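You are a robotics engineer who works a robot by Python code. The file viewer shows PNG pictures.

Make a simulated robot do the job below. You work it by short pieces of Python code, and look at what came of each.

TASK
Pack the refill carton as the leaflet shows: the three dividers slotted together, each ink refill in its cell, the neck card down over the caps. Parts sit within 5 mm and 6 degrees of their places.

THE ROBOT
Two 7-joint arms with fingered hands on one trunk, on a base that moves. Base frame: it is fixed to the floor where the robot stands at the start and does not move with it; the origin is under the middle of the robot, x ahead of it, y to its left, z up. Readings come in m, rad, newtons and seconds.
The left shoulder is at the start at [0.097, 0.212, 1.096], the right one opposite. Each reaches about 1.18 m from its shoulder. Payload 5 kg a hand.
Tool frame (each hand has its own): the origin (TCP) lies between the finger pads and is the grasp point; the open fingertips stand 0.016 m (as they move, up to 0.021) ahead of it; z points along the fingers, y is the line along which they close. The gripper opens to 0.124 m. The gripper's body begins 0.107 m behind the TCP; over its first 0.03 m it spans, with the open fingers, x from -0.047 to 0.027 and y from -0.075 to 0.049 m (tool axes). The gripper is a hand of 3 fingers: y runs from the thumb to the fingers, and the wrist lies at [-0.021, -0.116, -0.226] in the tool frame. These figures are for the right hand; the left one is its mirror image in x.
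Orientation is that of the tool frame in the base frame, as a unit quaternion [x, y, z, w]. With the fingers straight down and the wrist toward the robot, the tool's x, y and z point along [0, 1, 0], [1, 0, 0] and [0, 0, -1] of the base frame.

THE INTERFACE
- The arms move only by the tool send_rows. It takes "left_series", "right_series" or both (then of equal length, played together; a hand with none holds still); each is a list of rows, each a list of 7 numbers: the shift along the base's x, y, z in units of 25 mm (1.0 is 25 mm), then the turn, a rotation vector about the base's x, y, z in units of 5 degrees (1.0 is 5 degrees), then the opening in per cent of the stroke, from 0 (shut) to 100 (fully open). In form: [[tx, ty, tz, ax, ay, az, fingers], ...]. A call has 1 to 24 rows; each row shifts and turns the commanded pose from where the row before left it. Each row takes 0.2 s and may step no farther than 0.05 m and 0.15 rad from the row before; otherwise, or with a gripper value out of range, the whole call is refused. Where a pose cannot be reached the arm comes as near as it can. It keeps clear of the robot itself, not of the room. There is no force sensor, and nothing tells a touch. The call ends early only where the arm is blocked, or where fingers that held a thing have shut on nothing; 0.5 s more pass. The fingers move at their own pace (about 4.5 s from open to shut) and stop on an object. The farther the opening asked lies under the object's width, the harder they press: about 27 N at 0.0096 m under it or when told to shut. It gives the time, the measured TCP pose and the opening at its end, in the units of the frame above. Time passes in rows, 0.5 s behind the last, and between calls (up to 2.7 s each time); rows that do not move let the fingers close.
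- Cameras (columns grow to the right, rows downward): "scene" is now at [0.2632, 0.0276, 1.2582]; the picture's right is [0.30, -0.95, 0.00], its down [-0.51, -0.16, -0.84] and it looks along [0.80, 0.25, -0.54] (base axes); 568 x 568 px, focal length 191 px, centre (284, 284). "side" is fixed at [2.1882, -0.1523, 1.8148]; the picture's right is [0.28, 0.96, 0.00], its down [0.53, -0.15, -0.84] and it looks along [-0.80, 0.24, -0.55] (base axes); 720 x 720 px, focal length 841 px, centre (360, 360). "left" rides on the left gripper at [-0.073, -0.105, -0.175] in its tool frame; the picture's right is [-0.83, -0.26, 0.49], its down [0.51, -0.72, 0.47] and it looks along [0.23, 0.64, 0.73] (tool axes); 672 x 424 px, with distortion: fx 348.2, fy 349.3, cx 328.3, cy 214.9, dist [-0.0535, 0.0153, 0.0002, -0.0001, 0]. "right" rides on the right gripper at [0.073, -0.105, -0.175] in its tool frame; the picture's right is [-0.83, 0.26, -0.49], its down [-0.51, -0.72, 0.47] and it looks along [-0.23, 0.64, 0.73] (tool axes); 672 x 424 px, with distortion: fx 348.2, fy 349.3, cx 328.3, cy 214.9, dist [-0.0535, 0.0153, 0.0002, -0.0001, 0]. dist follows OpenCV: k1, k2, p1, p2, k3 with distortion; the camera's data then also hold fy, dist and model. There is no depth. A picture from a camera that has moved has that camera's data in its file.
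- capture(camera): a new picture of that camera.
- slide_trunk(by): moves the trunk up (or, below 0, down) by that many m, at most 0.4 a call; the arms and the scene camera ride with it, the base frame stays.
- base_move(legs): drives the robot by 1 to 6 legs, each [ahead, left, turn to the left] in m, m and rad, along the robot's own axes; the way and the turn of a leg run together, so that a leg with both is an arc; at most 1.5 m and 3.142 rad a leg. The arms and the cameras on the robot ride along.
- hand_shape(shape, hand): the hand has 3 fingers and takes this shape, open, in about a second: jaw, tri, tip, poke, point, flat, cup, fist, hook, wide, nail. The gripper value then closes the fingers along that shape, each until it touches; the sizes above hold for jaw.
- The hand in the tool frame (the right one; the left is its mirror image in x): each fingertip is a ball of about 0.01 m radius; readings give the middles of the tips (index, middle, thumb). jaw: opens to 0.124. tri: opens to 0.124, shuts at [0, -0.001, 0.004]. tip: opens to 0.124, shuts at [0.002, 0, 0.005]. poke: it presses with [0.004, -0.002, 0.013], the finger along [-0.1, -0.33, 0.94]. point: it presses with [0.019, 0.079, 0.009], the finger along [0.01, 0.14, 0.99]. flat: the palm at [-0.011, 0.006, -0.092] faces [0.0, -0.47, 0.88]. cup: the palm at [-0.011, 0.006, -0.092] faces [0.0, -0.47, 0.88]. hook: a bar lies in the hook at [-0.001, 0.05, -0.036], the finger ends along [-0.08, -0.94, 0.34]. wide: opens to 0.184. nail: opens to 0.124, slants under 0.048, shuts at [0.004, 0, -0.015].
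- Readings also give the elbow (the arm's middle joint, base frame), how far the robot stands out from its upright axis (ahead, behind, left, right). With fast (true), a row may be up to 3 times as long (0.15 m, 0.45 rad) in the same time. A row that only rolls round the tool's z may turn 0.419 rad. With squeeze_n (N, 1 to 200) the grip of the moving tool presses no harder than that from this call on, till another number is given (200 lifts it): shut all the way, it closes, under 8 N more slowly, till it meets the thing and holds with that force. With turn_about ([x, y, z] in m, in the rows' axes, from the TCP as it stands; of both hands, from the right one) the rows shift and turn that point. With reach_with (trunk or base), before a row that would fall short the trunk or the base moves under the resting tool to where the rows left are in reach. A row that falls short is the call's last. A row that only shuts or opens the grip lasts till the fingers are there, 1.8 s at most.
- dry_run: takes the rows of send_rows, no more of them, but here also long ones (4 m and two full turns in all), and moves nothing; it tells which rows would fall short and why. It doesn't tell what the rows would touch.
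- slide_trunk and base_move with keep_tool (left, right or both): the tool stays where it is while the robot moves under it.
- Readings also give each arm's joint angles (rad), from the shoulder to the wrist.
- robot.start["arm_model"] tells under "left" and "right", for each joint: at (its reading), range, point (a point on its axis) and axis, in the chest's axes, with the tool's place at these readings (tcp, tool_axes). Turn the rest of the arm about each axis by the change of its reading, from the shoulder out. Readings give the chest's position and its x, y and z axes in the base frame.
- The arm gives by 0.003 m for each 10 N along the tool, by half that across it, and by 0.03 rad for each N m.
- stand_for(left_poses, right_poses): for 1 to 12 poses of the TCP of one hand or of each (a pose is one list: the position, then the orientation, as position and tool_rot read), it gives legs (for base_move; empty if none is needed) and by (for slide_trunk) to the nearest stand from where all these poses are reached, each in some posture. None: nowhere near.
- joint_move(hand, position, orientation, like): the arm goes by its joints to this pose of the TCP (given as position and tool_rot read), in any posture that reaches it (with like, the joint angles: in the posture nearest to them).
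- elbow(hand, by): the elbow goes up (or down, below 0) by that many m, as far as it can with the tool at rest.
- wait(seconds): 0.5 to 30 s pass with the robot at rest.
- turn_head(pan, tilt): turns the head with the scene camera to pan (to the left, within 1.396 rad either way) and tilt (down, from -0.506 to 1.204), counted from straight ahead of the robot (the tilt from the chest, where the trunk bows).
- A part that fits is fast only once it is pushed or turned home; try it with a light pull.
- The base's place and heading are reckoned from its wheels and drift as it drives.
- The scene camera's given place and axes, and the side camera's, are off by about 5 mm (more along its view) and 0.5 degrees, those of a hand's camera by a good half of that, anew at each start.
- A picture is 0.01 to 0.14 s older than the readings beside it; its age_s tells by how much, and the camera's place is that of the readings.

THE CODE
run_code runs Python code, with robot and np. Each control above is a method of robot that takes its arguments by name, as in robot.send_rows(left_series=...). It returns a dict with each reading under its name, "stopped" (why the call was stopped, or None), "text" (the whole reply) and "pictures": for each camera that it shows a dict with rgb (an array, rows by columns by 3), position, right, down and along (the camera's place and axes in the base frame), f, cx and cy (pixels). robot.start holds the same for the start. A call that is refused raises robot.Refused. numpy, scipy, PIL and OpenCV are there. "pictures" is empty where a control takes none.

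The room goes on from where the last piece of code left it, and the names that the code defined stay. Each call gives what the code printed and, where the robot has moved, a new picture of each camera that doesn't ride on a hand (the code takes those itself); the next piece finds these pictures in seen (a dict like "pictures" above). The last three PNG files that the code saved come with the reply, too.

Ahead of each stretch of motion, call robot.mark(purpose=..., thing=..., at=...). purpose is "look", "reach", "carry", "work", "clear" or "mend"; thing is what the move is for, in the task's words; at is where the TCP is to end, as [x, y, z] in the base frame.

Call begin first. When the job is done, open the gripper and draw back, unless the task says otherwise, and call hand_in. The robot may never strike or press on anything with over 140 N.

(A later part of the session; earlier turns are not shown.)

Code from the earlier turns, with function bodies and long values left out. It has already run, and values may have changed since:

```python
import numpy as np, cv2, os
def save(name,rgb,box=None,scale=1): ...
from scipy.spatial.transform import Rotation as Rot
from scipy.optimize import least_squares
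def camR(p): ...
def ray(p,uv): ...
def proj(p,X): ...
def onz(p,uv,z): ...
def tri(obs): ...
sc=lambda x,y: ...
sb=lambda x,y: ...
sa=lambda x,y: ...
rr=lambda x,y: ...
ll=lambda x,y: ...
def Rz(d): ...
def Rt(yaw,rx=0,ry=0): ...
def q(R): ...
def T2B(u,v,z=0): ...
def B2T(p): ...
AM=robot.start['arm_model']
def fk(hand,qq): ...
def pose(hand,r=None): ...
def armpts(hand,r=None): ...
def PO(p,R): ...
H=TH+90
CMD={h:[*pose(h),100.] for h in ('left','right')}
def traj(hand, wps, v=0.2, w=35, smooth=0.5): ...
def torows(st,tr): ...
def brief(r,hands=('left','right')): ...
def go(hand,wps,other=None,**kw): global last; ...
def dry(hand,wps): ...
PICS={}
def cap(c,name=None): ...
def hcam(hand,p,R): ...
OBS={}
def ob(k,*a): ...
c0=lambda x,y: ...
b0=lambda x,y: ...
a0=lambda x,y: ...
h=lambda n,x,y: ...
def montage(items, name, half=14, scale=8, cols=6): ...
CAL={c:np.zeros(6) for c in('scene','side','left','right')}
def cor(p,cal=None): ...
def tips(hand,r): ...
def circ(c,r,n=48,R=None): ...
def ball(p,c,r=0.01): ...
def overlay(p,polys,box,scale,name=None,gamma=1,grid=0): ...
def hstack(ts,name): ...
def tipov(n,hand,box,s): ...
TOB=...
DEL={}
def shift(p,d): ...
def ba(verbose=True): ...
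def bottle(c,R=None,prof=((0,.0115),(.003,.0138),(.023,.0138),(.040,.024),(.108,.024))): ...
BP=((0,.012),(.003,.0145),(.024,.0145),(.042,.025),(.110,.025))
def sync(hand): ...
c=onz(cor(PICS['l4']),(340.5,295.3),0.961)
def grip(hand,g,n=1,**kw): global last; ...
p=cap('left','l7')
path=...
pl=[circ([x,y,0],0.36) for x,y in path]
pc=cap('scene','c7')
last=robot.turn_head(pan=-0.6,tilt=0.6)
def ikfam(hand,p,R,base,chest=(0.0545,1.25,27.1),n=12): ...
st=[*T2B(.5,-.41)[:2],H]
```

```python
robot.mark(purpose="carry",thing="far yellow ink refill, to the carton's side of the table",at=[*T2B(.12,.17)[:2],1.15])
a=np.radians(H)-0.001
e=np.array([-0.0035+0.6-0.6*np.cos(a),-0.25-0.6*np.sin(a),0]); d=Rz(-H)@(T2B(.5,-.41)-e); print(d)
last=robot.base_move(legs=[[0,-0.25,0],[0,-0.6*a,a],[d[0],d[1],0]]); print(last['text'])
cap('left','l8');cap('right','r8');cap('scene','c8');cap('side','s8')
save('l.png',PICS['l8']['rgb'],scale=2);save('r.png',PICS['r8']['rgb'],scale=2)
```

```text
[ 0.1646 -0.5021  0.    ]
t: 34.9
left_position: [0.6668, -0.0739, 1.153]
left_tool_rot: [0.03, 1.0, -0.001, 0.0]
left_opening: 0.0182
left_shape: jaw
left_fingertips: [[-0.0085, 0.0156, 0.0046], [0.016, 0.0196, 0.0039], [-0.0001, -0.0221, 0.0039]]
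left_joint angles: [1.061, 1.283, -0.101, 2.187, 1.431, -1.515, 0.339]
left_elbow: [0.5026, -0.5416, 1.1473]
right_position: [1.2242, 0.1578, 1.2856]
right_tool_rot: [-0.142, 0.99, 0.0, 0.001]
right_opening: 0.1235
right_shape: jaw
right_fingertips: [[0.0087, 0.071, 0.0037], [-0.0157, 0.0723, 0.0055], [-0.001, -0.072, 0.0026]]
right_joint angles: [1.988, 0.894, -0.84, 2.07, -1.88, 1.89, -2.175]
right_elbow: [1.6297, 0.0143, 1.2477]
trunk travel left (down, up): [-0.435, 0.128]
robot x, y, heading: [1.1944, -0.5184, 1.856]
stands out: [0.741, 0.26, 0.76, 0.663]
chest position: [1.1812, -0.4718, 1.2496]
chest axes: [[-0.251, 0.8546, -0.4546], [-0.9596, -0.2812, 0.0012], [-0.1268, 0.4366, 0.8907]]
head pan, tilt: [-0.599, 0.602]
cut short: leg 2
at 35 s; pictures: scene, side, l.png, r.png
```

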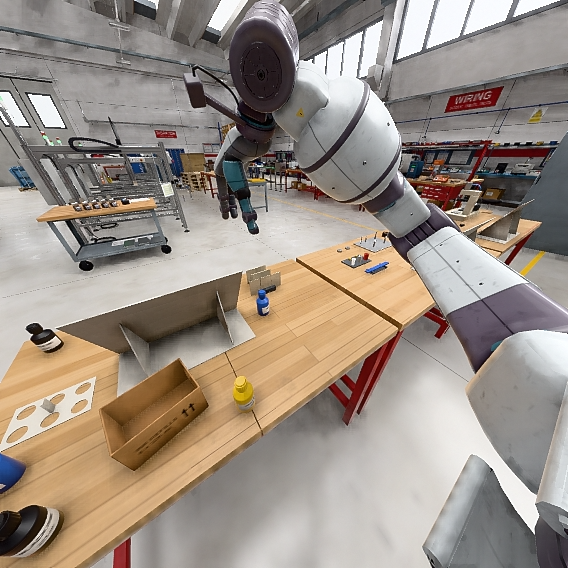

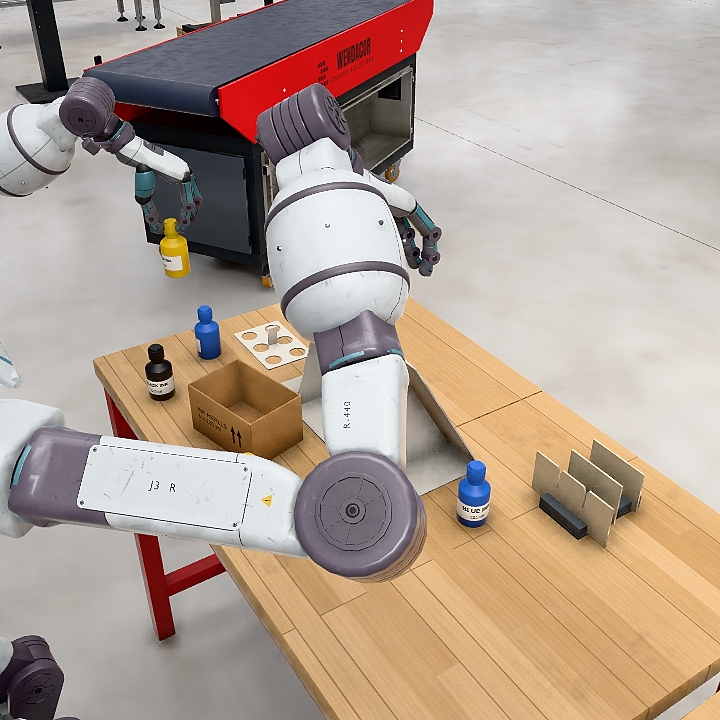

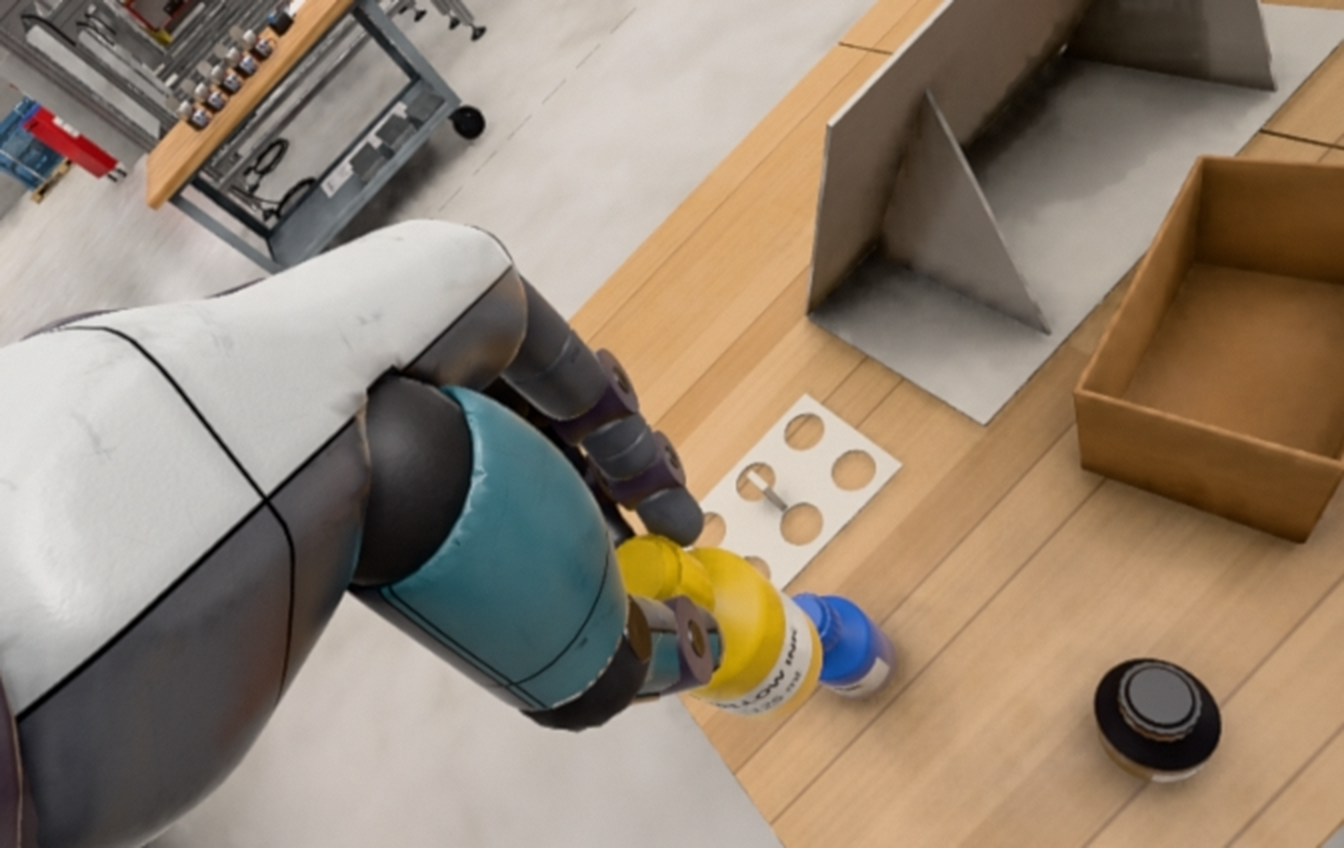

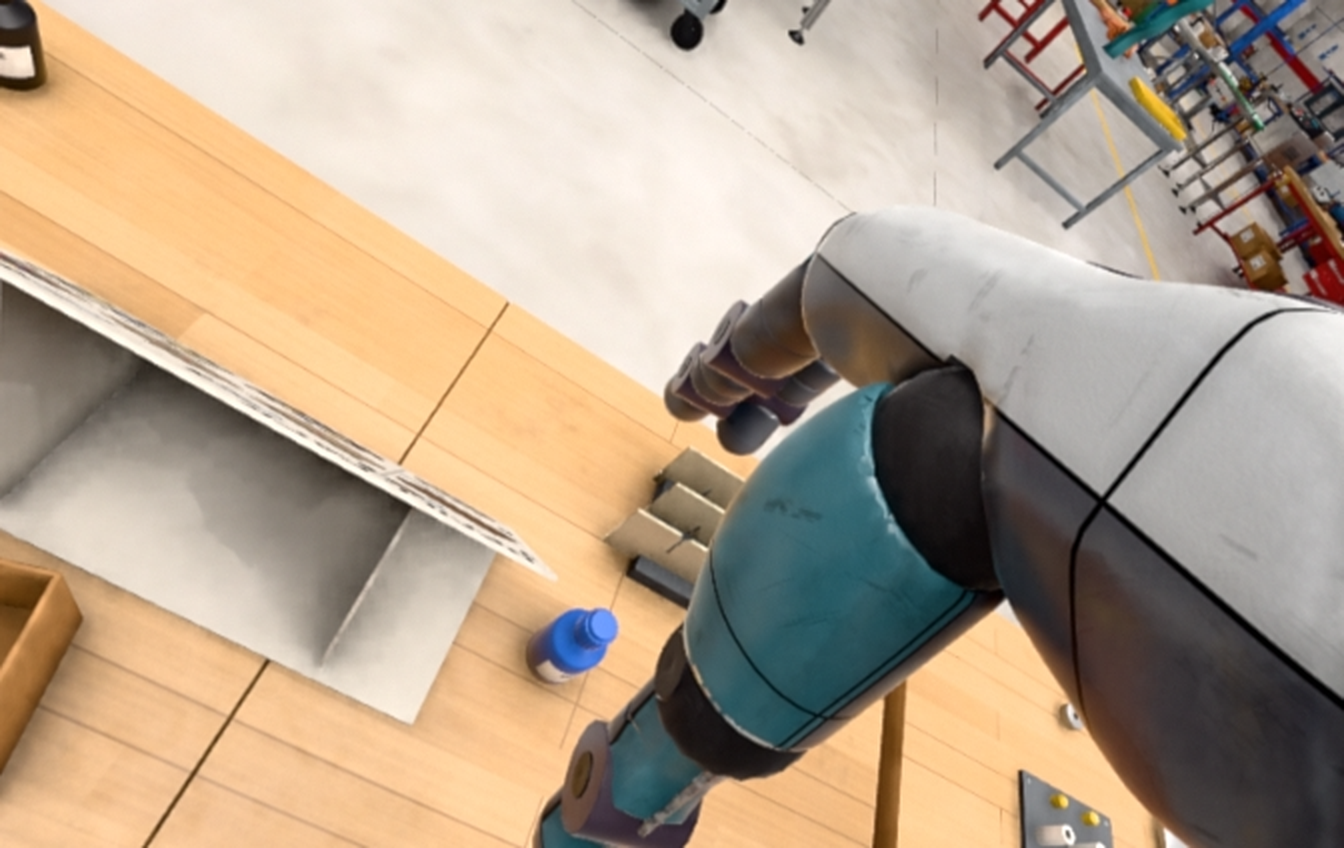

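```python
print(last['stopped'])
hstack([overlay(PICS[n],[],(290,220,440,370),5,gamma=0.8) for n in('l7','l8')],'a.png')
hstack([overlay(PICS['s8'],[],(120,160,220,290),7,gamma=0.8)],'b.png')
```

```text
None
at 35 s; pictures: a.png, b.png
```

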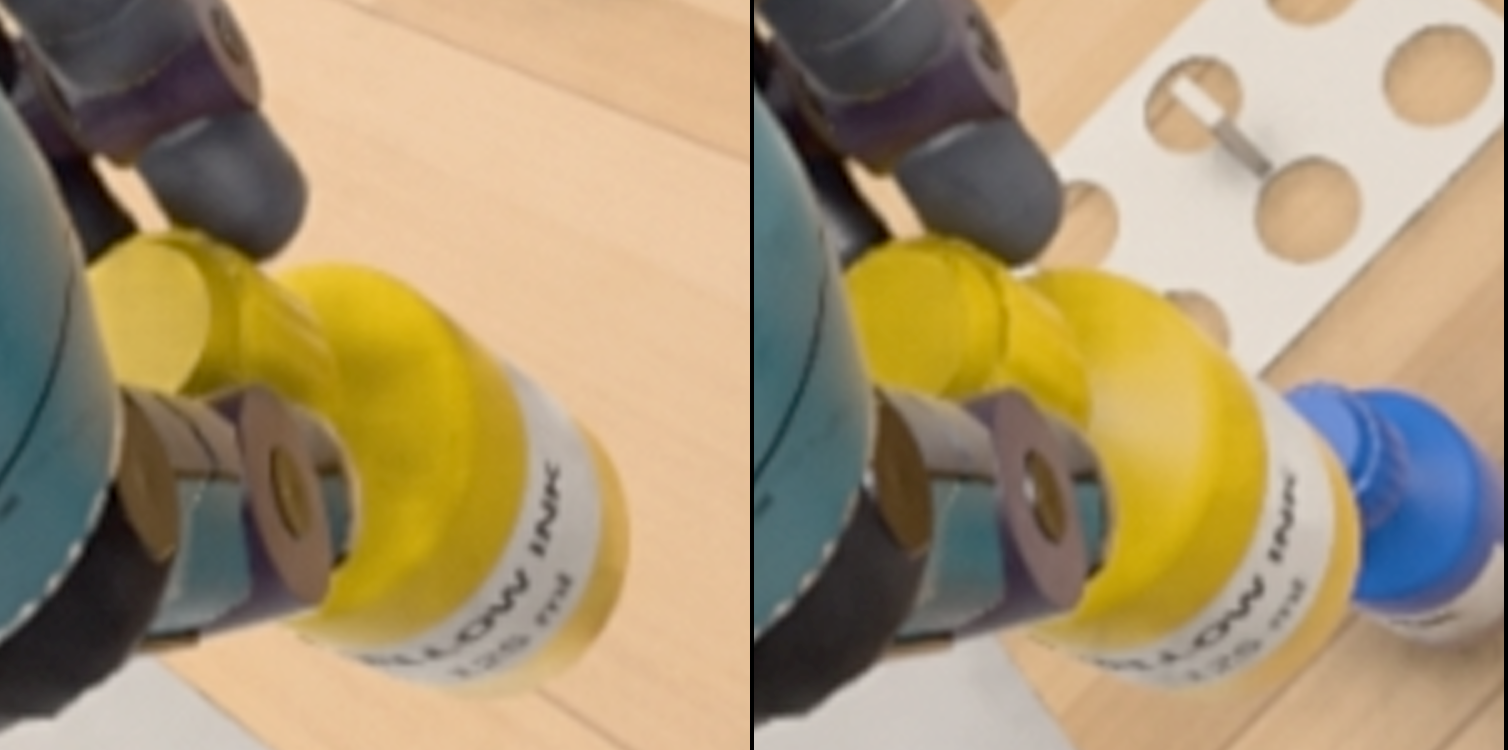

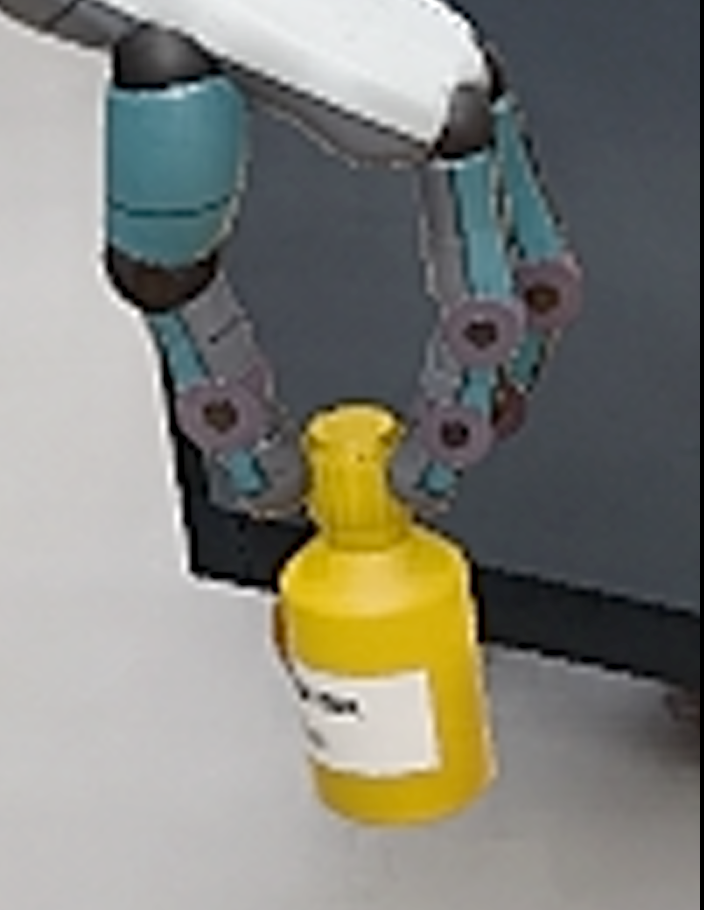

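```python
def ik(hand,p,R,q0,wq=0.3):
    Cc=np.array(last['chest axes']).T; c=np.array(last['chest position'])
    lo,hi=np.array(AM[hand]['range']).T; q0=np.array(q0)
    def f(qq):
        pp,RR,pts=fk(hand,qq)
        return np.r_[(Cc@pp+c-p)*300,Rot.from_matrix(Cc@RR@R.T).as_rotvec()*100,wq*(qq[2]-q0[2])]
    s=least_squares(f,np.clip(q0,lo+.01,hi-.01),bounds=(lo,hi)); pts=fk(hand,s.x)[2]@Cc.T+c
    return s.x.round(2),round(np.abs(s.fun[:6]).max(),2),B2T(pts[3]).round(2),B2T(pts[5]).round(2)
qa=[1.99,0.89,-0.9,1.6,1.26,-1.6,0.6]
for nm,u,v,z,y in [('via',.88,.42,1.22,0),('long',.883,.506,.925,0),('s2',.883,.607,.925,0),('long in',.407,.164,.925,13),('long hi',.407,.164,1.06,13),('sh in',.38,.16,.925,103),('sh hi',.43,.17,1.06,103)]:
    print(nm,*ik('right',T2B(u,v,z),Rt(H+y),qa)); print('    ',*ik('right',T2B(u,v,z),Rt(H+y),last['right_joint angles']))
q1=ik('right',T2B(.88,.42,1.22),Rt(H),qa)[0]; q0=np.array(last['right_joint angles'])
Cc=np.array(last['chest axes']).T; cc=np.array(last['chest position'])
for s in np.linspace(0,1,9): print(B2T(Cc@fk('right',q0+(q1-q0)*s)[0]+cc))
```

```text
via [ 1.89  0.95 -0.9   1.59  1.14 -1.56  0.49] 0.0 [ 1.08 -0.03  1.22] [0.9  0.3  1.45]
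     [ 1.86  0.93 -0.84  1.59 -2.03  1.59 -2.66] 0.0 [ 1.08 -0.03  1.21] [0.9  0.3  1.45]
long [ 1.51  0.83 -0.9   1.39  0.92 -1.15  0.43] 0.0 [ 1.04 -0.03  1.09] [0.9  0.39 1.15]
     [ 1.48  0.82 -0.84  1.39 -2.25  1.18 -2.73] 0.0 [ 1.04 -0.03  1.07] [0.9  0.39 1.15]
s2 [ 1.65  0.61 -0.9   0.95  0.92 -1.08  0.22] 0.0 [0.96 0.05 1.1 ] [0.9  0.49 1.15]
     [ 1.63  0.59 -0.84  0.95 -2.26  1.1  -2.94] 0.0 [0.95 0.05 1.1 ] [0.9  0.49 1.15]
long in [ 1.13  0.24 -0.9   2.22  0.26 -1.93  0.85] 0.0 [ 0.79 -0.03  0.88] [0.45 0.06 1.15]
     [ 1.14  0.25 -0.92  2.22 -2.86  1.92 -2.27] 0.0 [ 0.8  -0.02  0.89] [0.45 0.06 1.15]
long hi [ 1.57  0.31 -1.    2.24  0.7  -2.01  1.16] 0.0 [0.82 0.09 1.05] [0.45 0.06 1.29]
     [ 1.57  0.31 -1.01  2.24 -2.44  2.01 -1.98] 0.0 [0.82 0.09 1.05] [0.45 0.06 1.29]
sh in [ 1.32  0.34 -0.9   1.91  1.34 -1.53 -0.53] 0.0 [0.84 0.03 0.95] [0.49 0.21 1.15]
     [ 2.65  0.11 -2.54  1.91 -2.86 -0.36 -1.77] 0.0 [0.74 0.08 1.49] [0.49 0.21 1.15]
sh hi [ 1.58  0.45 -0.9   1.95  1.61 -1.54 -0.44] 0.0 [0.89 0.07 1.06] [0.54 0.22 1.29]
     [ 2.9   0.21 -2.57  1.95 -2.86 -0.56 -1.7 ] 1.7 [ 0.79 -0.    1.58] [0.54 0.21 1.28]
[0.7146 0.2415 1.2842]
[0.5914 0.2238 1.3233]
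[0.5258 0.2067 1.4373]
[0.5502 0.2432 1.5728]
[0.6489 0.3405 1.6484]
[0.7699 0.4541 1.6142]
[0.8587 0.5221 1.4861]
[0.8908 0.5082 1.33  ]
[0.8808 0.4202 1.2168]
at 35 s; pictures: none, as the robot has not moved
```

```python
qa=[2.1,0.8,-1.35,1.6,1.4,-1.3,0.5]
for nm,u,v,z,y in [('via',.88,.42,1.22,0),('long',.883,.506,.925,0),('long in',.407,.164,.925,13),('long hi',.407,.164,1.06,13),('sh in',.38,.16,.925,103)]:
    print(nm,*ik('right',T2B(u,v,z),Rt(H+y),qa))
q1=ik('right',T2B(.88,.42,1.22),Rt(H),qa)[0]
robot.mark(purpose="reach",thing="long divider",at=T2B(.883,.506,.925).tolist())
last=robot.joint_move(hand='right',position=T2B(.88,.42,1.22).tolist(),orientation=q(Rt(H)),like=q1.tolist()); print(last['text'])
CMD['right']=[T2B(.88,.42,1.22),Rt(H),100.]
CMD['left'][:2]=pose('left')
cap('left','l9');cap('right','r9');cap('scene','c9');cap('side','s9')
save('r.png',PICS['r9']['rgb'],scale=2)
save('c.png',PICS['c9']['rgb'],box=(0,240,320,568),scale=4)
hstack([overlay(PICS[n],[],(290,220,440,370),4,gamma=0.8) for n in('l8','l9')],'a.png')
```

```text
via [ 2.2   1.03 -1.35  1.59  1.31 -1.37  0.56] 0.0 [ 1.1  -0.06  1.29] [0.9  0.3  1.45]
long [ 1.78  0.92 -1.35  1.39  1.09 -0.98  0.56] 0.0 [ 1.07 -0.02  1.16] [0.9  0.39 1.15]
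long in [ 1.59  0.45 -1.35  2.22  0.6  -1.71  1.33] 0.0 [0.89 0.07 1.05] [0.45 0.06 1.15]
long hi [ 1.93  0.45 -1.35  2.24  0.94 -1.72  1.44] 0.0 [0.88 0.11 1.2 ] [0.45 0.06 1.29]
sh in [ 1.69  0.5  -1.35  1.91  1.58 -1.13 -0.49] 0.0 [0.91 0.08 1.1 ] [0.49 0.21 1.15]
t: 41.0
left_position: [0.6656, -0.0746, 1.1527]
left_tool_rot: [0.03, 1.0, -0.001, 0.0]
left_opening: 0.0201
left_shape: jaw
left_fingertips: [[-0.0079, 0.0158, 0.0039], [0.0151, 0.0201, 0.0048], [0.0001, -0.0212, 0.0031]]
left_joint angles: [1.054, 1.283, -0.099, 2.187, 1.429, -1.511, 0.339]
left_elbow: [0.504, -0.5396, 1.1457]
right_position: [1.3325, 0.3754, 1.2202]
right_tool_rot: [-0.14, 0.99, 0.0, -0.003]
right_opening: 0.1236
right_shape: jaw
right_fingertips: [[0.0087, 0.071, 0.0037], [-0.0157, 0.0723, 0.0055], [-0.001, -0.072, 0.0026]]
right_joint angles: [2.131, 1.023, -1.265, 1.59, 1.285, -1.401, 0.553]
right_elbow: [1.6771, -0.0188, 1.2773]
trunk travel left (down, up): [-0.435, 0.128]
robot x, y, heading: [1.1941, -0.5185, 1.856]
stands out: [0.92, 0.26, 0.762, 0.689]
chest position: [1.1788, -0.4728, 1.2526]
chest axes: [[-0.2508, 0.8558, -0.4524], [-0.9596, -0.2813, 0.0], [-0.1272, 0.4342, 0.8918]]
head pan, tilt: [-0.599, 0.602]
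at 41 s; pictures: scene, side, r.png, c.png, a.png
```

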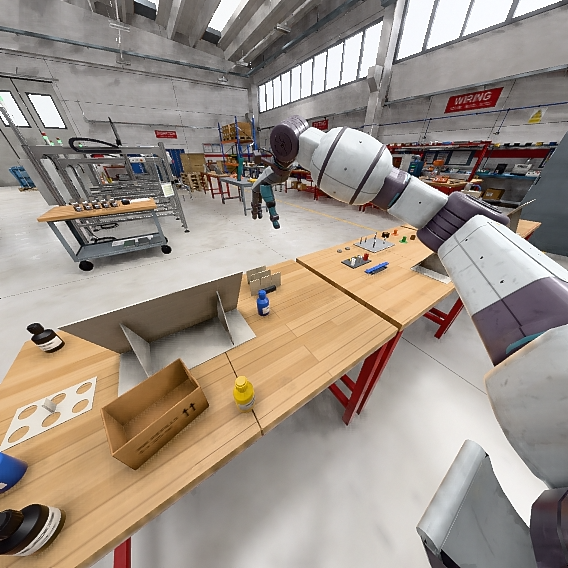

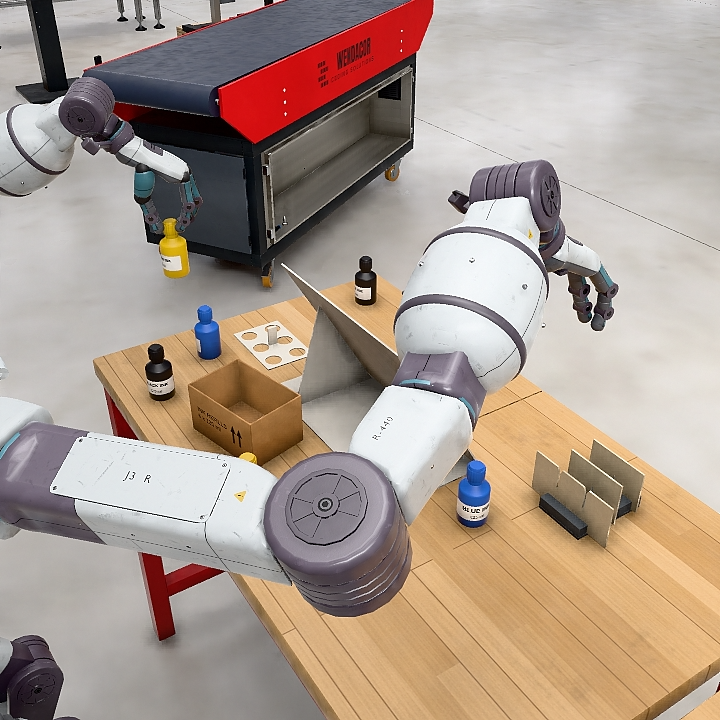

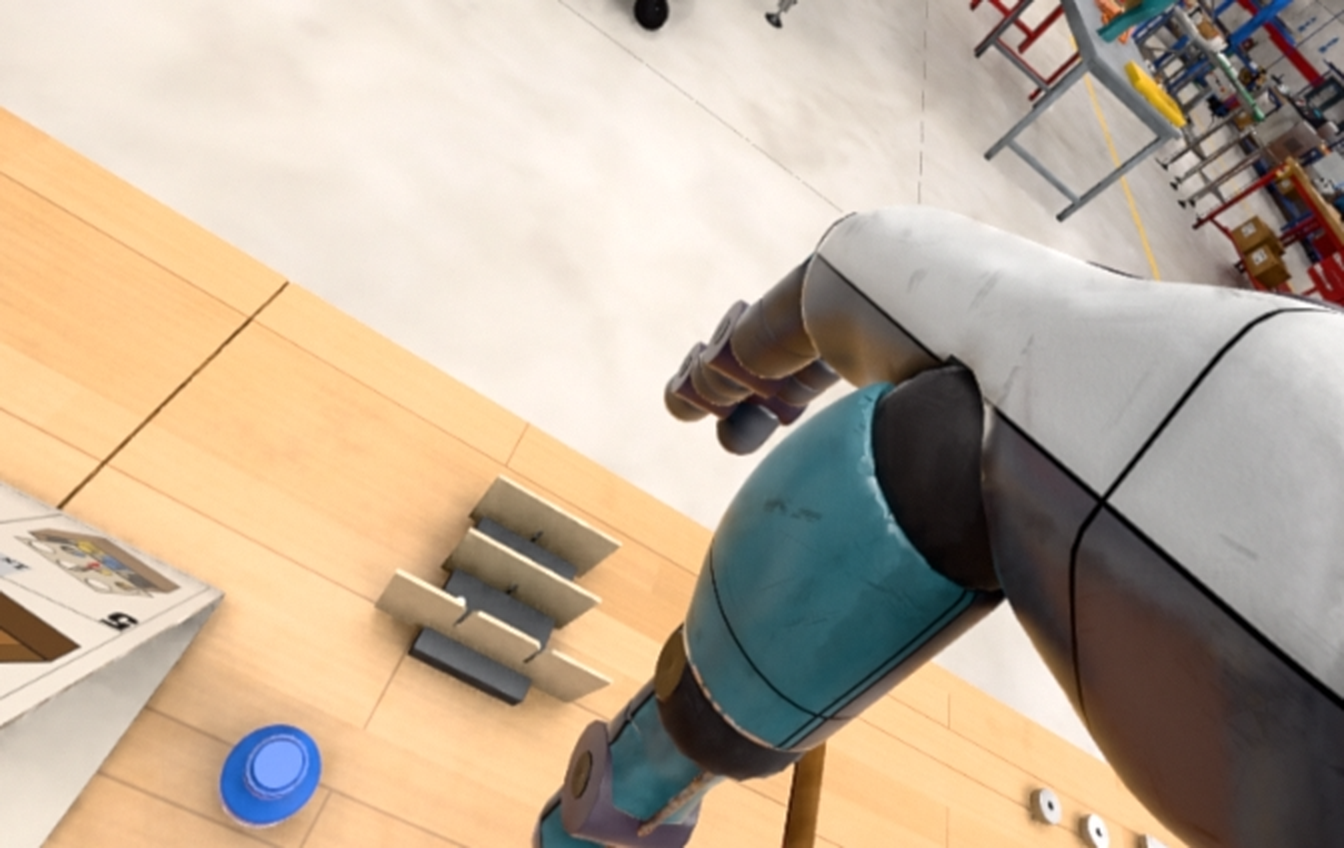

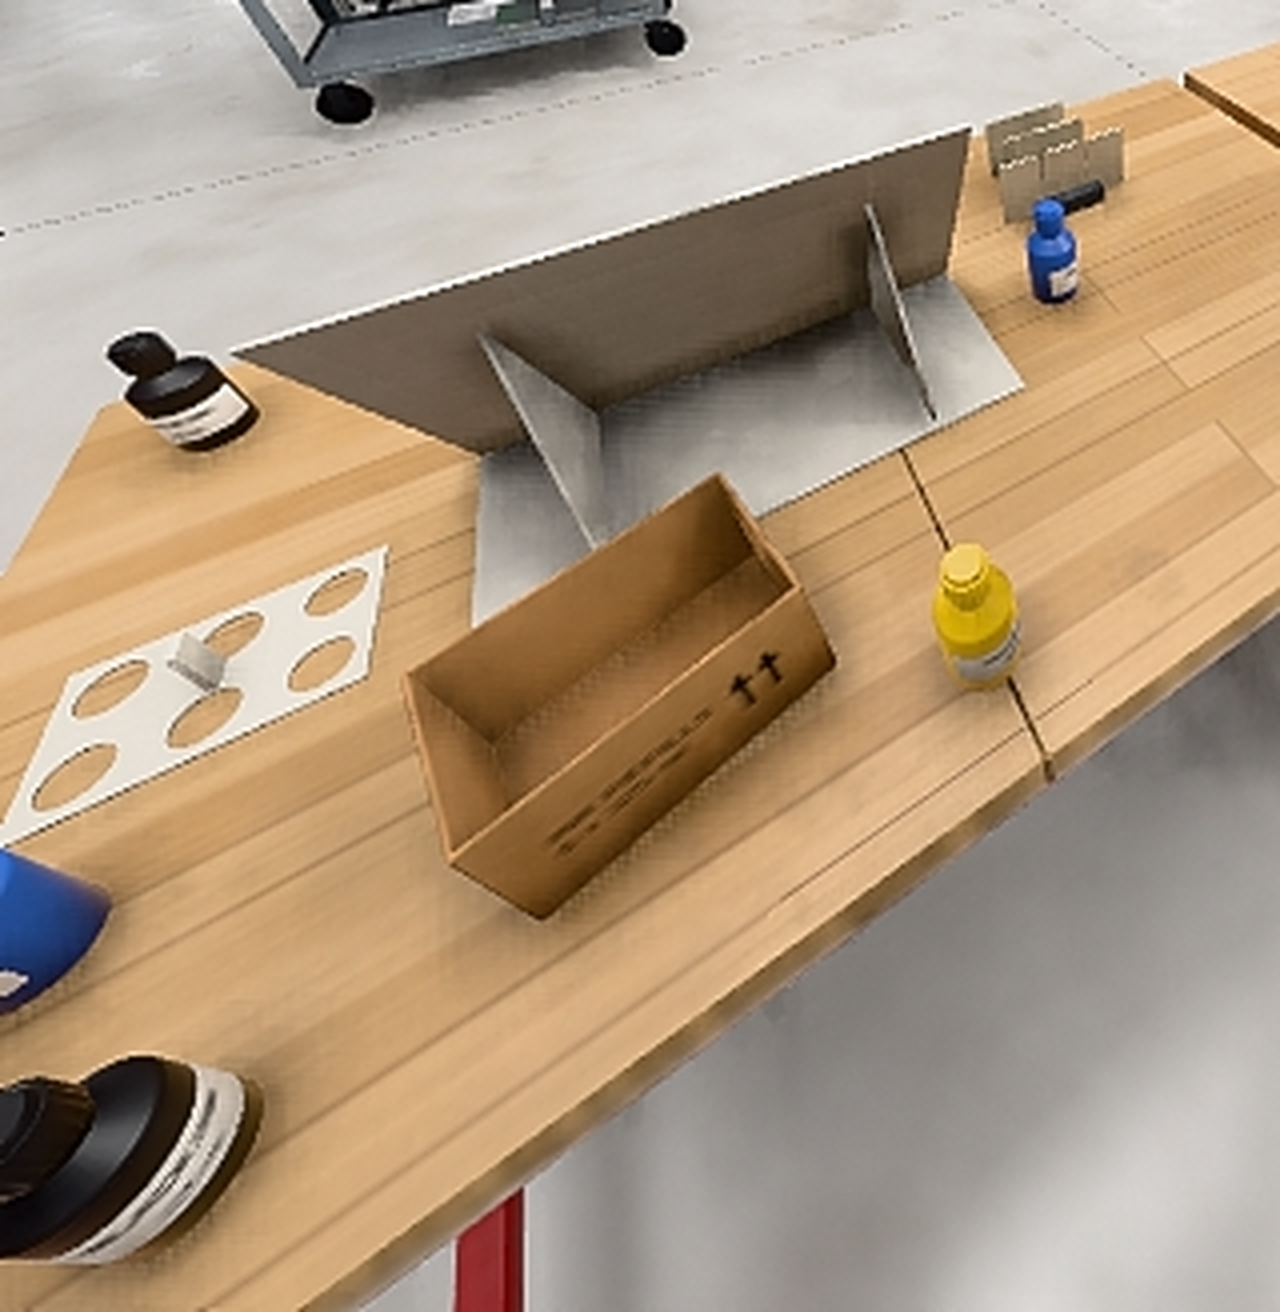

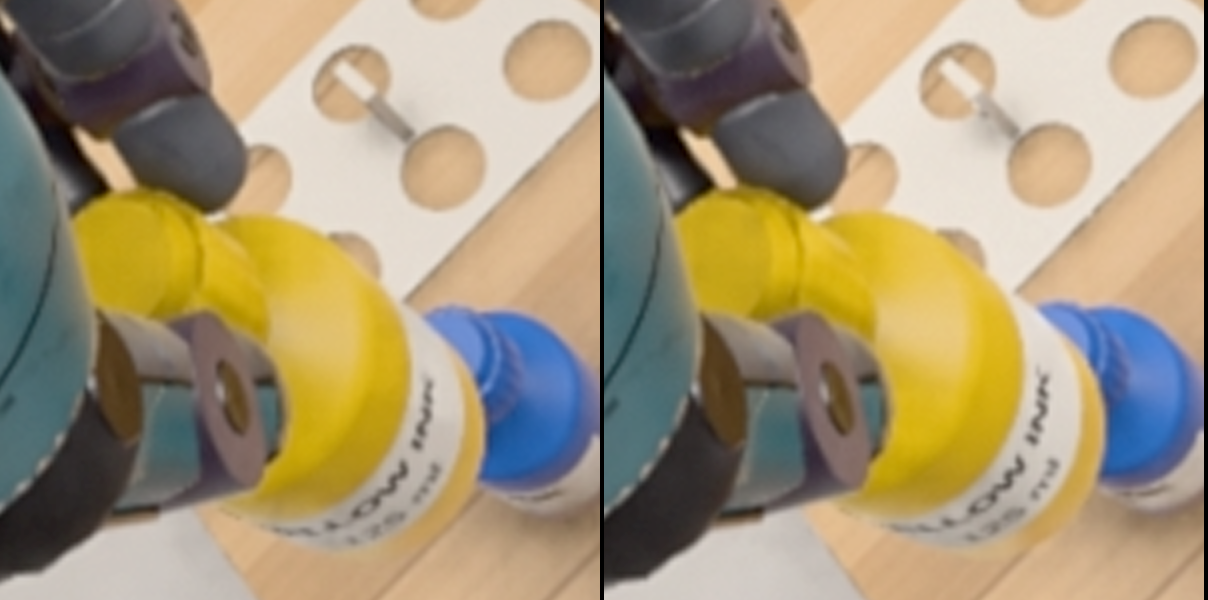

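```python
c9=lambda x,y:('c9',(x/4,240+y/4))
ob('bNL',c9(404,678),h('l8',1074,391)); ob('bNR',c9(450,864),h('l8',1343,463)); ob('bFL',c9(719,472),h('l8',1198,155),h('r8',60,571)); ob('bFR',c9(804,589))
ob('T_bNR',c9(541,920),h('l8',1303,544)); ob('T_bNL',h('l8',1081,468)); ob('T_bFL',b0(916,797),h('r8',84,619))
ob('cFL',c9(388,547),h('l8',806,394)); ob('cFR',c9(369,674),h('l8',902,464)); ob('cNL',c9(70,675))
ob('sNR',h('l8',985,424)); ob('sFR',c9(1025,384),h('r8',413,723))
ob('lfN',c9(232,352),h('l8',828,123)); ob('lfF',c9(971,125),h('r8',557,580))
ob('yel1',c9(964,565)); ob('blue2',c9(1048,206),h('r8',601,626),h('r9',278,761)); ob('black1',h('l8',1160,696)); ob('black2',c9(129,344))
ob('L0',a0(585,244),h('r9',397,570),h('r8',639,510),h('l4',972,126)); ob('L1',a0(1042,597),h('r9',611,681))
ob('T_L0',a0(554,462),h('r9',375,605),h('l4',997,246))
ob('A0',a0(793,237),h('r9',470,528),h('r8',677,482),h('l4',845,153)); ob('A1',a0(1096,460),h('r9',601,599),h('l4',782,58))
ob('B0',a0(925,176),h('r9',500,476),h('r8',689,447),h('l4',750,189)); ob('B1',a0(1227,388),h('r9',621,544),h('l4',707,105))
ob('T_rk0',a0(594,578),h('r9',408,654),h('r8',625,574)); ob('T_rk1',a0(830,779),h('r9',515,706))
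ob('T_seamF',('s0',(542.3,390.6)),h('r9',288,283),h('r8',508,303),h('l4',733,794))
TOB+=[('s9','right','r9',1,(597.5,324.0)),('r9','right','r9',0,(343.8,199)),('r9','right','r9',1,(370.2,215.6))][1:]
DR=np.zeros(3)
def drift(p,d):
    A=Rot.from_rotvec([0,0,d[2]]).as_matrix(); c=np.array([1.0,0.1,0]); e=dict(p)
    e['position']=c+A@(p['position']-c)+[d[0],d[1],0]
    for k in('right','down','along'): e[k]=A@p[k]
    return e
def isold(p): return p['cam']=='side' or p['read']['t']<20
def W(p):
    p=PICS[p] if isinstance(p,str) else p
    return drift(cor(p),DR) if isold(p) else cor(p)
def ba(verbose=True):
    global DR
    ks=list(OBS); X0=np.array([tri([(W(n),uv) for n,uv in OBS[k]])[0] for k in ks]); cs=list(CAL)
    names=sorted({n for k in ks for n,_ in OBS[k]}|{t[0] for t in TOB}|{t[2] for t in TOB}); hn=[n for n in names if n[0] in'lr']; N=29+6*len(hn)
    by={n:([i for i,k in enumerate(ks) for m,_ in OBS[k] if m==n],np.array([uv for k in ks for m,uv in OBS[k] if m==n])) for n in names}
    def unpack(x):
        cal={c:x[6*i:6*i+6] for i,c in enumerate(cs)}; dl=dict(zip(hn,x[29:N].reshape(-1,6)))
        cp={n:cor(PICS[n],cal) for n in names}
        for n in hn: cp[n]=shift(cp[n],dl[n])
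        c2={n:(drift(cp[n],x[26:29]) if isold(PICS[n]) else cp[n]) for n in names}
        return cal,dl,c2,x[N:].reshape(-1,3),cp
    def f(x):
        cal,dl,cp,X,c1=unpack(x); res=[]
        for n,(ii,uv) in by.items():
            if ii: res+=list(((proj(cp[n],X[ii])-uv)/0.6).ravel())
        for k,Xk in zip(ks,X):
            if k.startswith('T_'): res.append((Xk[2]-x[24])/0.0007)
            if k[:-1] in('blue','black','yel'): res.append((Xk[2]-x[25])/0.0003)
        for n,hd,st,i,uv in TOB: res+=list((proj((c1 if isold(PICS[st]) else cp)[n],tips(hd,PICS[st]['read'])[i]+dl[st][:3])[0]-uv)/0.9)
        for n in hn: res+=list(dl[n][:3]/0.001)+list(dl[n][3:]/0.003)
        for c in cs:
            s=1 if c in('scene','side') else .55
            res+=list(cal[c][:3]/(np.array([.004,.004,.007])*s))+list(cal[c][3:]/(0.008*s))
        return np.array(res)
    s=least_squares(f,np.r_[np.concatenate([CAL[c] for c in cs]),.851,.96,DR,np.zeros(N-29),X0.ravel()],loss='soft_l1',x_scale=0.001,max_nfev=30)
    cal,dl,cp,X,_=unpack(s.x); CAL.update(cal); DEL.update(dl); DR=s.x[26:29]
    for c,v in {**cal,**dl}.items(): print(c,(v[:3]*1000).round(1),np.degrees(v[3:]).round(2))
    PT=dict(zip(ks,X)); print('zt,zcap',s.x[24:26],'drift',DR,'cost',s.cost,len(s.fun))
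    if verbose:
        for k in ks: print(k,PT[k],B2T(PT[k])[:2],[(n,e.round(1).tolist()) for n,uv in OBS[k] for e in [proj(cp[n],PT[k])[0]-uv] if abs(e).max()>1.2])
    return PT,cp
import time;t0=time.time();PT,CP=ba();print(time.time()-t0)
for a,b in[('L0','L1'),('A0','A1'),('B0','B1'),('bNR','bFR'),('bNL','bFL'),('bNR','bNL'),('bFR','bFL'),('cNR','cFR'),('cNR','cNL')]:
    d=PT[b]-PT[a]; print(a,b,(PT[a]+PT[b])/2,np.linalg.norm(d).round(4),np.degrees(np.arctan2(d[1],d[0])).round(2))
```

```text
scene [-3.2 -7.   4.7] [ 0.08 -0.32 -0.  ]
side [-2.7  2.3  1.6] [0.21 0.27 0.37]
left [-1.2  0.5  0.7] [ 0.1  -0.36  0.26]
right [-0.1  1.9  4.7] [-0.08 -0.05  0.03]
l0 [-0.1  0.4  0.4] [-0.03  0.05  0.02]
l1 [ 0.   0.6 -0.4] [0.1  0.01 0.  ]
l2 [0.4 0.2 0.5] [-0.1  -0.24  0.01]
l4 [-0.2 -0.  -0.4] [ 0.02 -0.01  0.01]
l8 [ 0.3 -0.2 -0.4] [-0.06  0.04 -0.12]
r0 [ 0.3 -0.3  0.7] [-0.03 -0.04 -0.07]
r1 [-0.1 -0.6 -1.2] [-0.08  0.05 -0.06]
r8 [0.1 0.1 0.5] [-0.03  0.02  0.01]
r9 [-0.4 -0.4  0. ] [-0.01  0.13  0.13]
zt,zcap [0.854  0.9613] drift [ 0.0098 -0.0022 -0.0023] cost 73.09633689793763 404
T_NR [ 0.6111 -0.2663  0.853 ] [0.008  0.0057] [('s0', [0.2, -1.3])]
bNR [ 0.9126 -0.0941  0.9517] [0.3455 0.0869] []
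bNL [0.8557 0.0071 0.9507] [0.3192 0.2   ] [('r0', [1.2, 0.7])]
bFL [1.0053 0.0912 0.9518] [0.4863 0.239 ] []
bFR [ 1.0646 -0.0096  0.9508] [0.5151 0.1257] []
T_bNR [ 0.9126 -0.0955  0.8538] [0.3451 0.0856] []
T_bNL [0.8554 0.0057 0.8544] [0.3185 0.1987] []
cFR [0.7646 0.0781 0.8542] [0.2515 0.2936] []
cFL [0.7356 0.1806 0.8548] [0.2523 0.4001] []
cNL [0.5752 0.1374 0.855 ] [0.0861 0.4034] []
cNR [0.6056 0.033  0.8558] [0.0862 0.2946] []
sNR [0.8281 0.0697 0.8533] [0.3101 0.2678] []
sNL [0.7751 0.2514 0.8544] [0.31   0.4571] []
sFR [1.2294 0.1853 0.8564] [0.7278 0.2668] []
blue1 [ 0.6646 -0.0281  0.9614] [0.1258 0.2195] []
black1 [ 0.7856 -0.1393  0.9612] [0.211 0.079] []
yel1 [ 1.1594 -0.0318  0.9613] [0.6    0.0779] []
yel2 [0.9717 0.4941 0.9613] [0.5665 0.6353] []
blue2 [1.2838 0.3054 0.9612] [0.8135 0.367 ] []
black2 [0.5435 0.3557 0.9613] [0.1167 0.6219] []
lfN [0.8153 0.1084 1.1159] [0.3086 0.3086] []
lfF [1.2197 0.2247 1.1135] [0.7294 0.3074] [('s0', [-1.2, -0.2])]
T_bFL [1.0081 0.091  0.854 ] [0.4889 0.238 ] []
L0 [1.2526 0.4296 0.9365] [0.8182 0.495 ] []
L1 [1.4117 0.474  0.9364] [0.9833 0.4932] []
T_L0 [1.2527 0.43   0.8561] [0.8184 0.4954] []
A0 [1.2661 0.4858 0.9368] [0.8469 0.5451] []
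A1 [1.3705 0.5153 0.9359] [0.9553 0.5444] []
B0 [1.256  0.5307 0.9436] [0.8496 0.5911] [('s0', [-0.0, -2.0]), ('r8', [1.9, 0.0]), ('l4', [1.6, 0.5])]
B1 [1.3568 0.5629 0.9365] [0.9554 0.5939] []
T_rk0 [1.2947 0.421  0.854 ] [0.8562 0.475 ] []
T_rk1 [1.3815 0.4451 0.8538] [0.9463 0.4739] []
T_seamF [0.9957 0.5798 0.8537] [0.6133 0.7109] []
3.5953128337860107
L0 L1 [1.3322 0.4518 0.9365] 0.1652 15.57
A0 A1 [1.3183 0.5005 0.9364] 0.1085 15.78
B0 B1 [1.3064 0.5468 0.9401] 0.1061 17.72
bNR bFR [ 0.9886 -0.0519  0.9513] 0.174 29.08
bNL bFL [0.9305 0.0492 0.9513] 0.1717 29.33
bNR bNL [ 0.8841 -0.0435  0.9512] 0.1162 119.33
bFR bFL [1.035  0.0408 0.9513] 0.117 120.44
cNR cFR [0.6851 0.0555 0.855 ] 0.1653 15.85
cNR cNL [0.5904 0.0852 0.8554] 0.1088 106.24
at 41 s; pictures: none, as the robot has not moved
```

```python
YR=105.8
go('right',[dict(p=[1.3322,0.4518,1.03],R=Rt(YR),g=42,t=1.6),dict(p=[1.3322,0.4518,0.968],g=22,t=0.8)],v=0.15)
p=cap('right','r10'); cap('side','s10'); print(last['right_fingertips'])
def plate(c,yaw,L,Hh=0.084,th=0.003,R=None,slots=(),sl=None):
    # c: centre of top edge; yaw: direction of its length
    R=Rz(yaw) if R is None else R; out=[]
    for s in(-1,1):
        out.append(np.array([[-L/2,s*th/2,0],[L/2,s*th/2,0],[L/2,s*th/2,-Hh],[-L/2,s*th/2,-Hh],[-L/2,s*th/2,0]])@R.T+c)
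    return out
overlay(W(p),plate(np.array([1.3322,0.4518,0.9365]),15.7,.165),(150,140,450,424),4,'a.png')
save('b.png',PICS['s10']['rgb'],box=(500,400,680,570),scale=5)
```

```text
rows 15
t 44.5 stopped None
right [1.3326 0.4509 0.9678] err mm [ 0.4 -0.9 -0.2] deg [-0.05  0.34  0.18] open 0.0277 q [1.852, 0.967, -1.382, 1.424, 1.147, -1.011, 0.541] elbow [1.6528, -0.0063, 1.1906]
[[0.009, 0.0225, 0.0049], [-0.0149, 0.0243, 0.005], [0.0002, -0.024, 0.0042]]
at 45 s; pictures: scene, side, a.png, b.png
```

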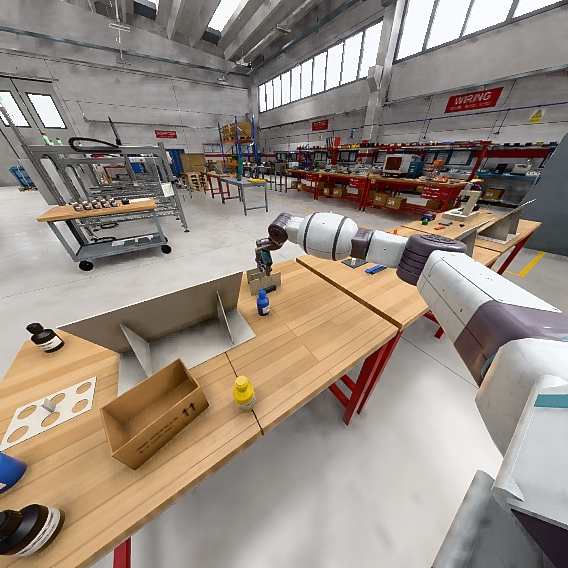

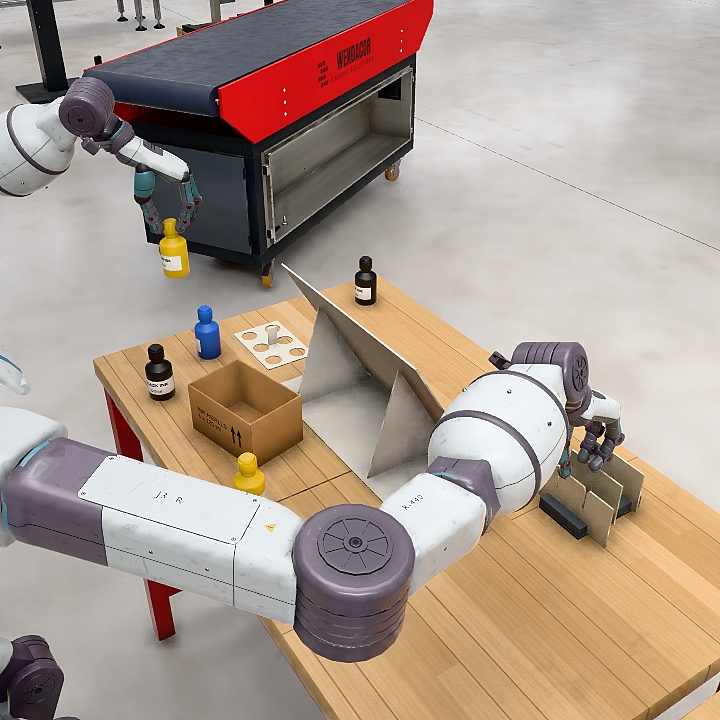

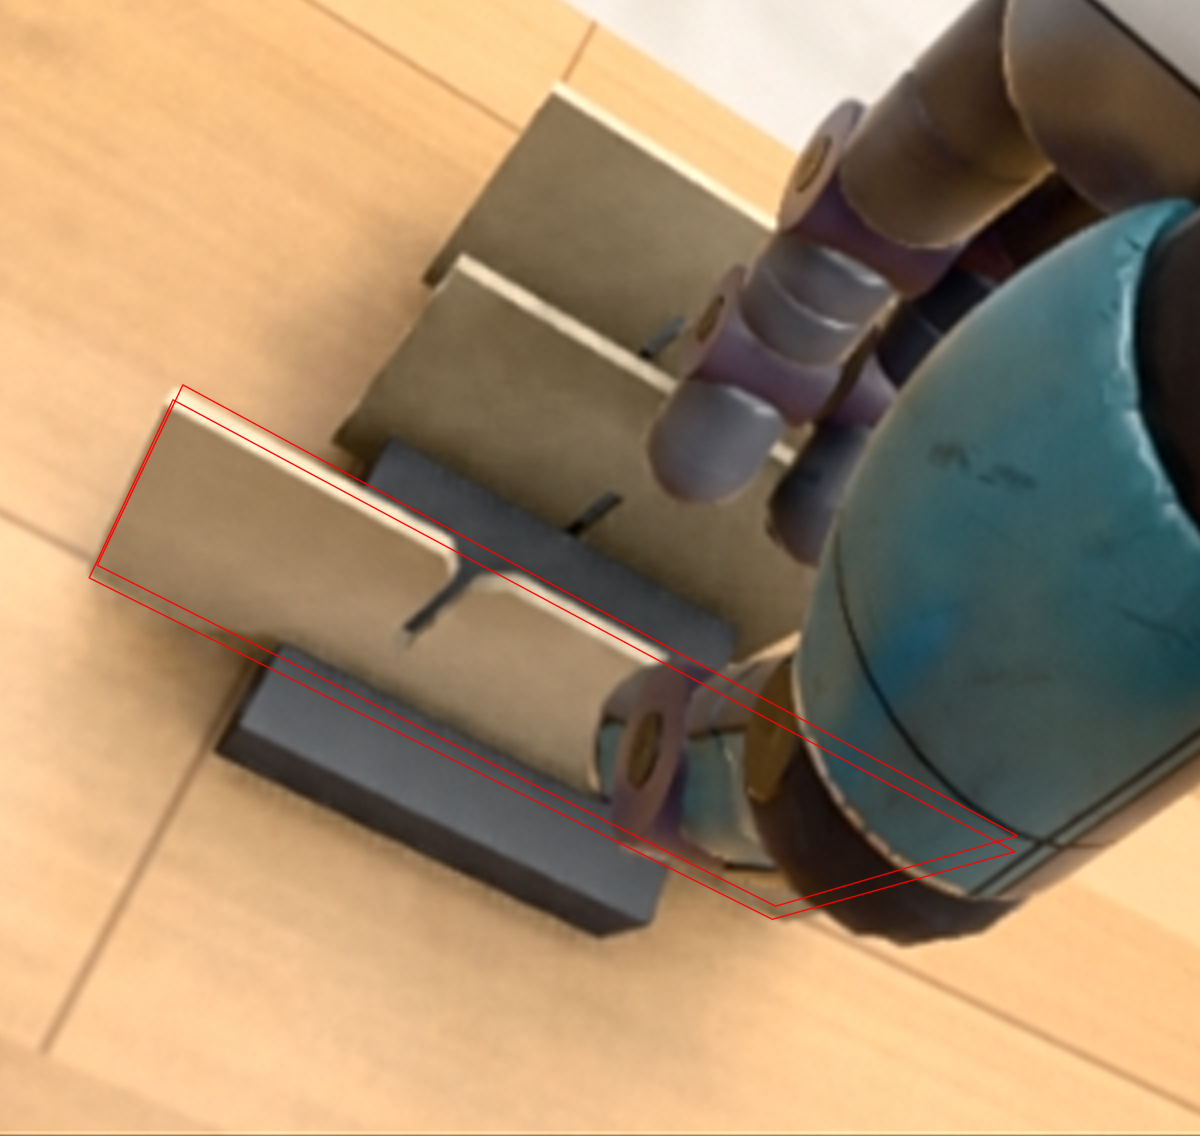

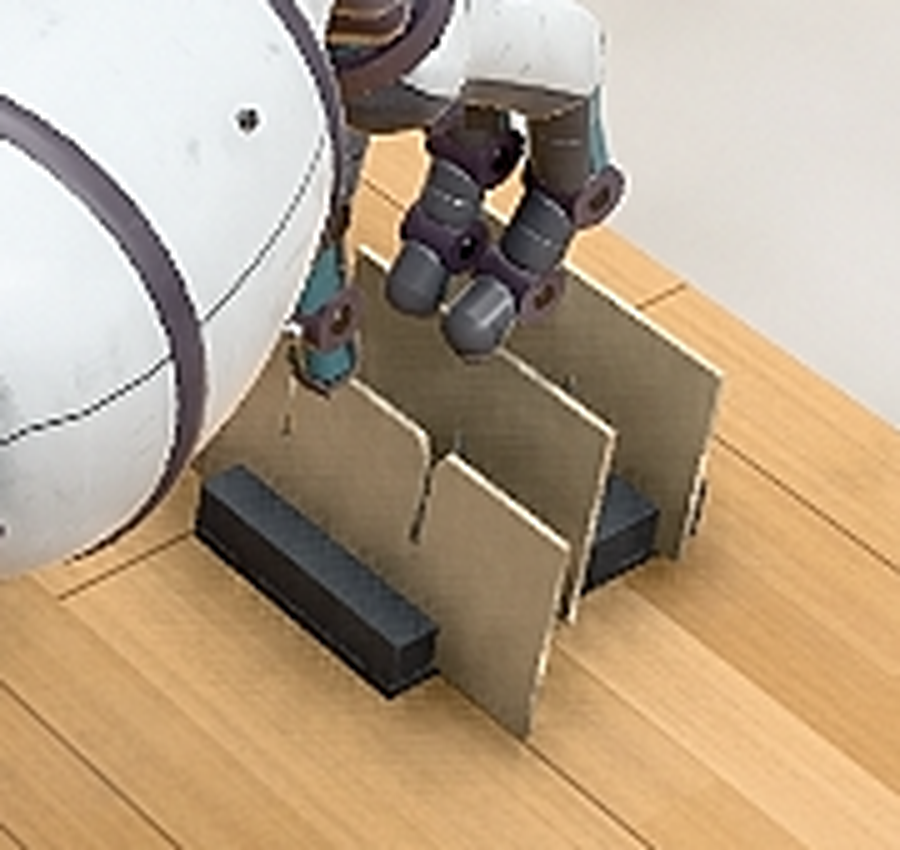

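```python
tg=np.array([1.3315,0.4518,0.9265])+Rt(YR)@[0.002,0,0]
go('right',[dict(p=tg+[0,0,0.02]),dict(p=tg,g=13)],v=0.07,smooth=0.3)
p=cap('right','r11'); cap('side','s11'); print(last['right_fingertips'])
overlay(W(p),plate(np.array([1.3322,0.4518,0.9365]),15.7,.165),(150,140,450,424),4,'a.png')
save('b.png',PICS['s11']['rgb'],box=(500,400,680,570),scale=5)
```

```text
rows 5
t 46.1 stopped None
right [1.3287 0.4514 0.925 ] err mm [-0.9  0.1 -1.5] deg [-0.05  0.34  0.18] open 0.0167 q [1.794, 0.955, -1.384, 1.412, 1.108, -0.96, 0.562] elbow [1.6489, -0.0035, 1.1725]
[[0.009, 0.017, 0.005], [-0.0154, 0.0185, 0.0046], [0.0014, -0.0175, 0.0024]]
at 46 s; pictures: scene, side, a.png, b.png
```

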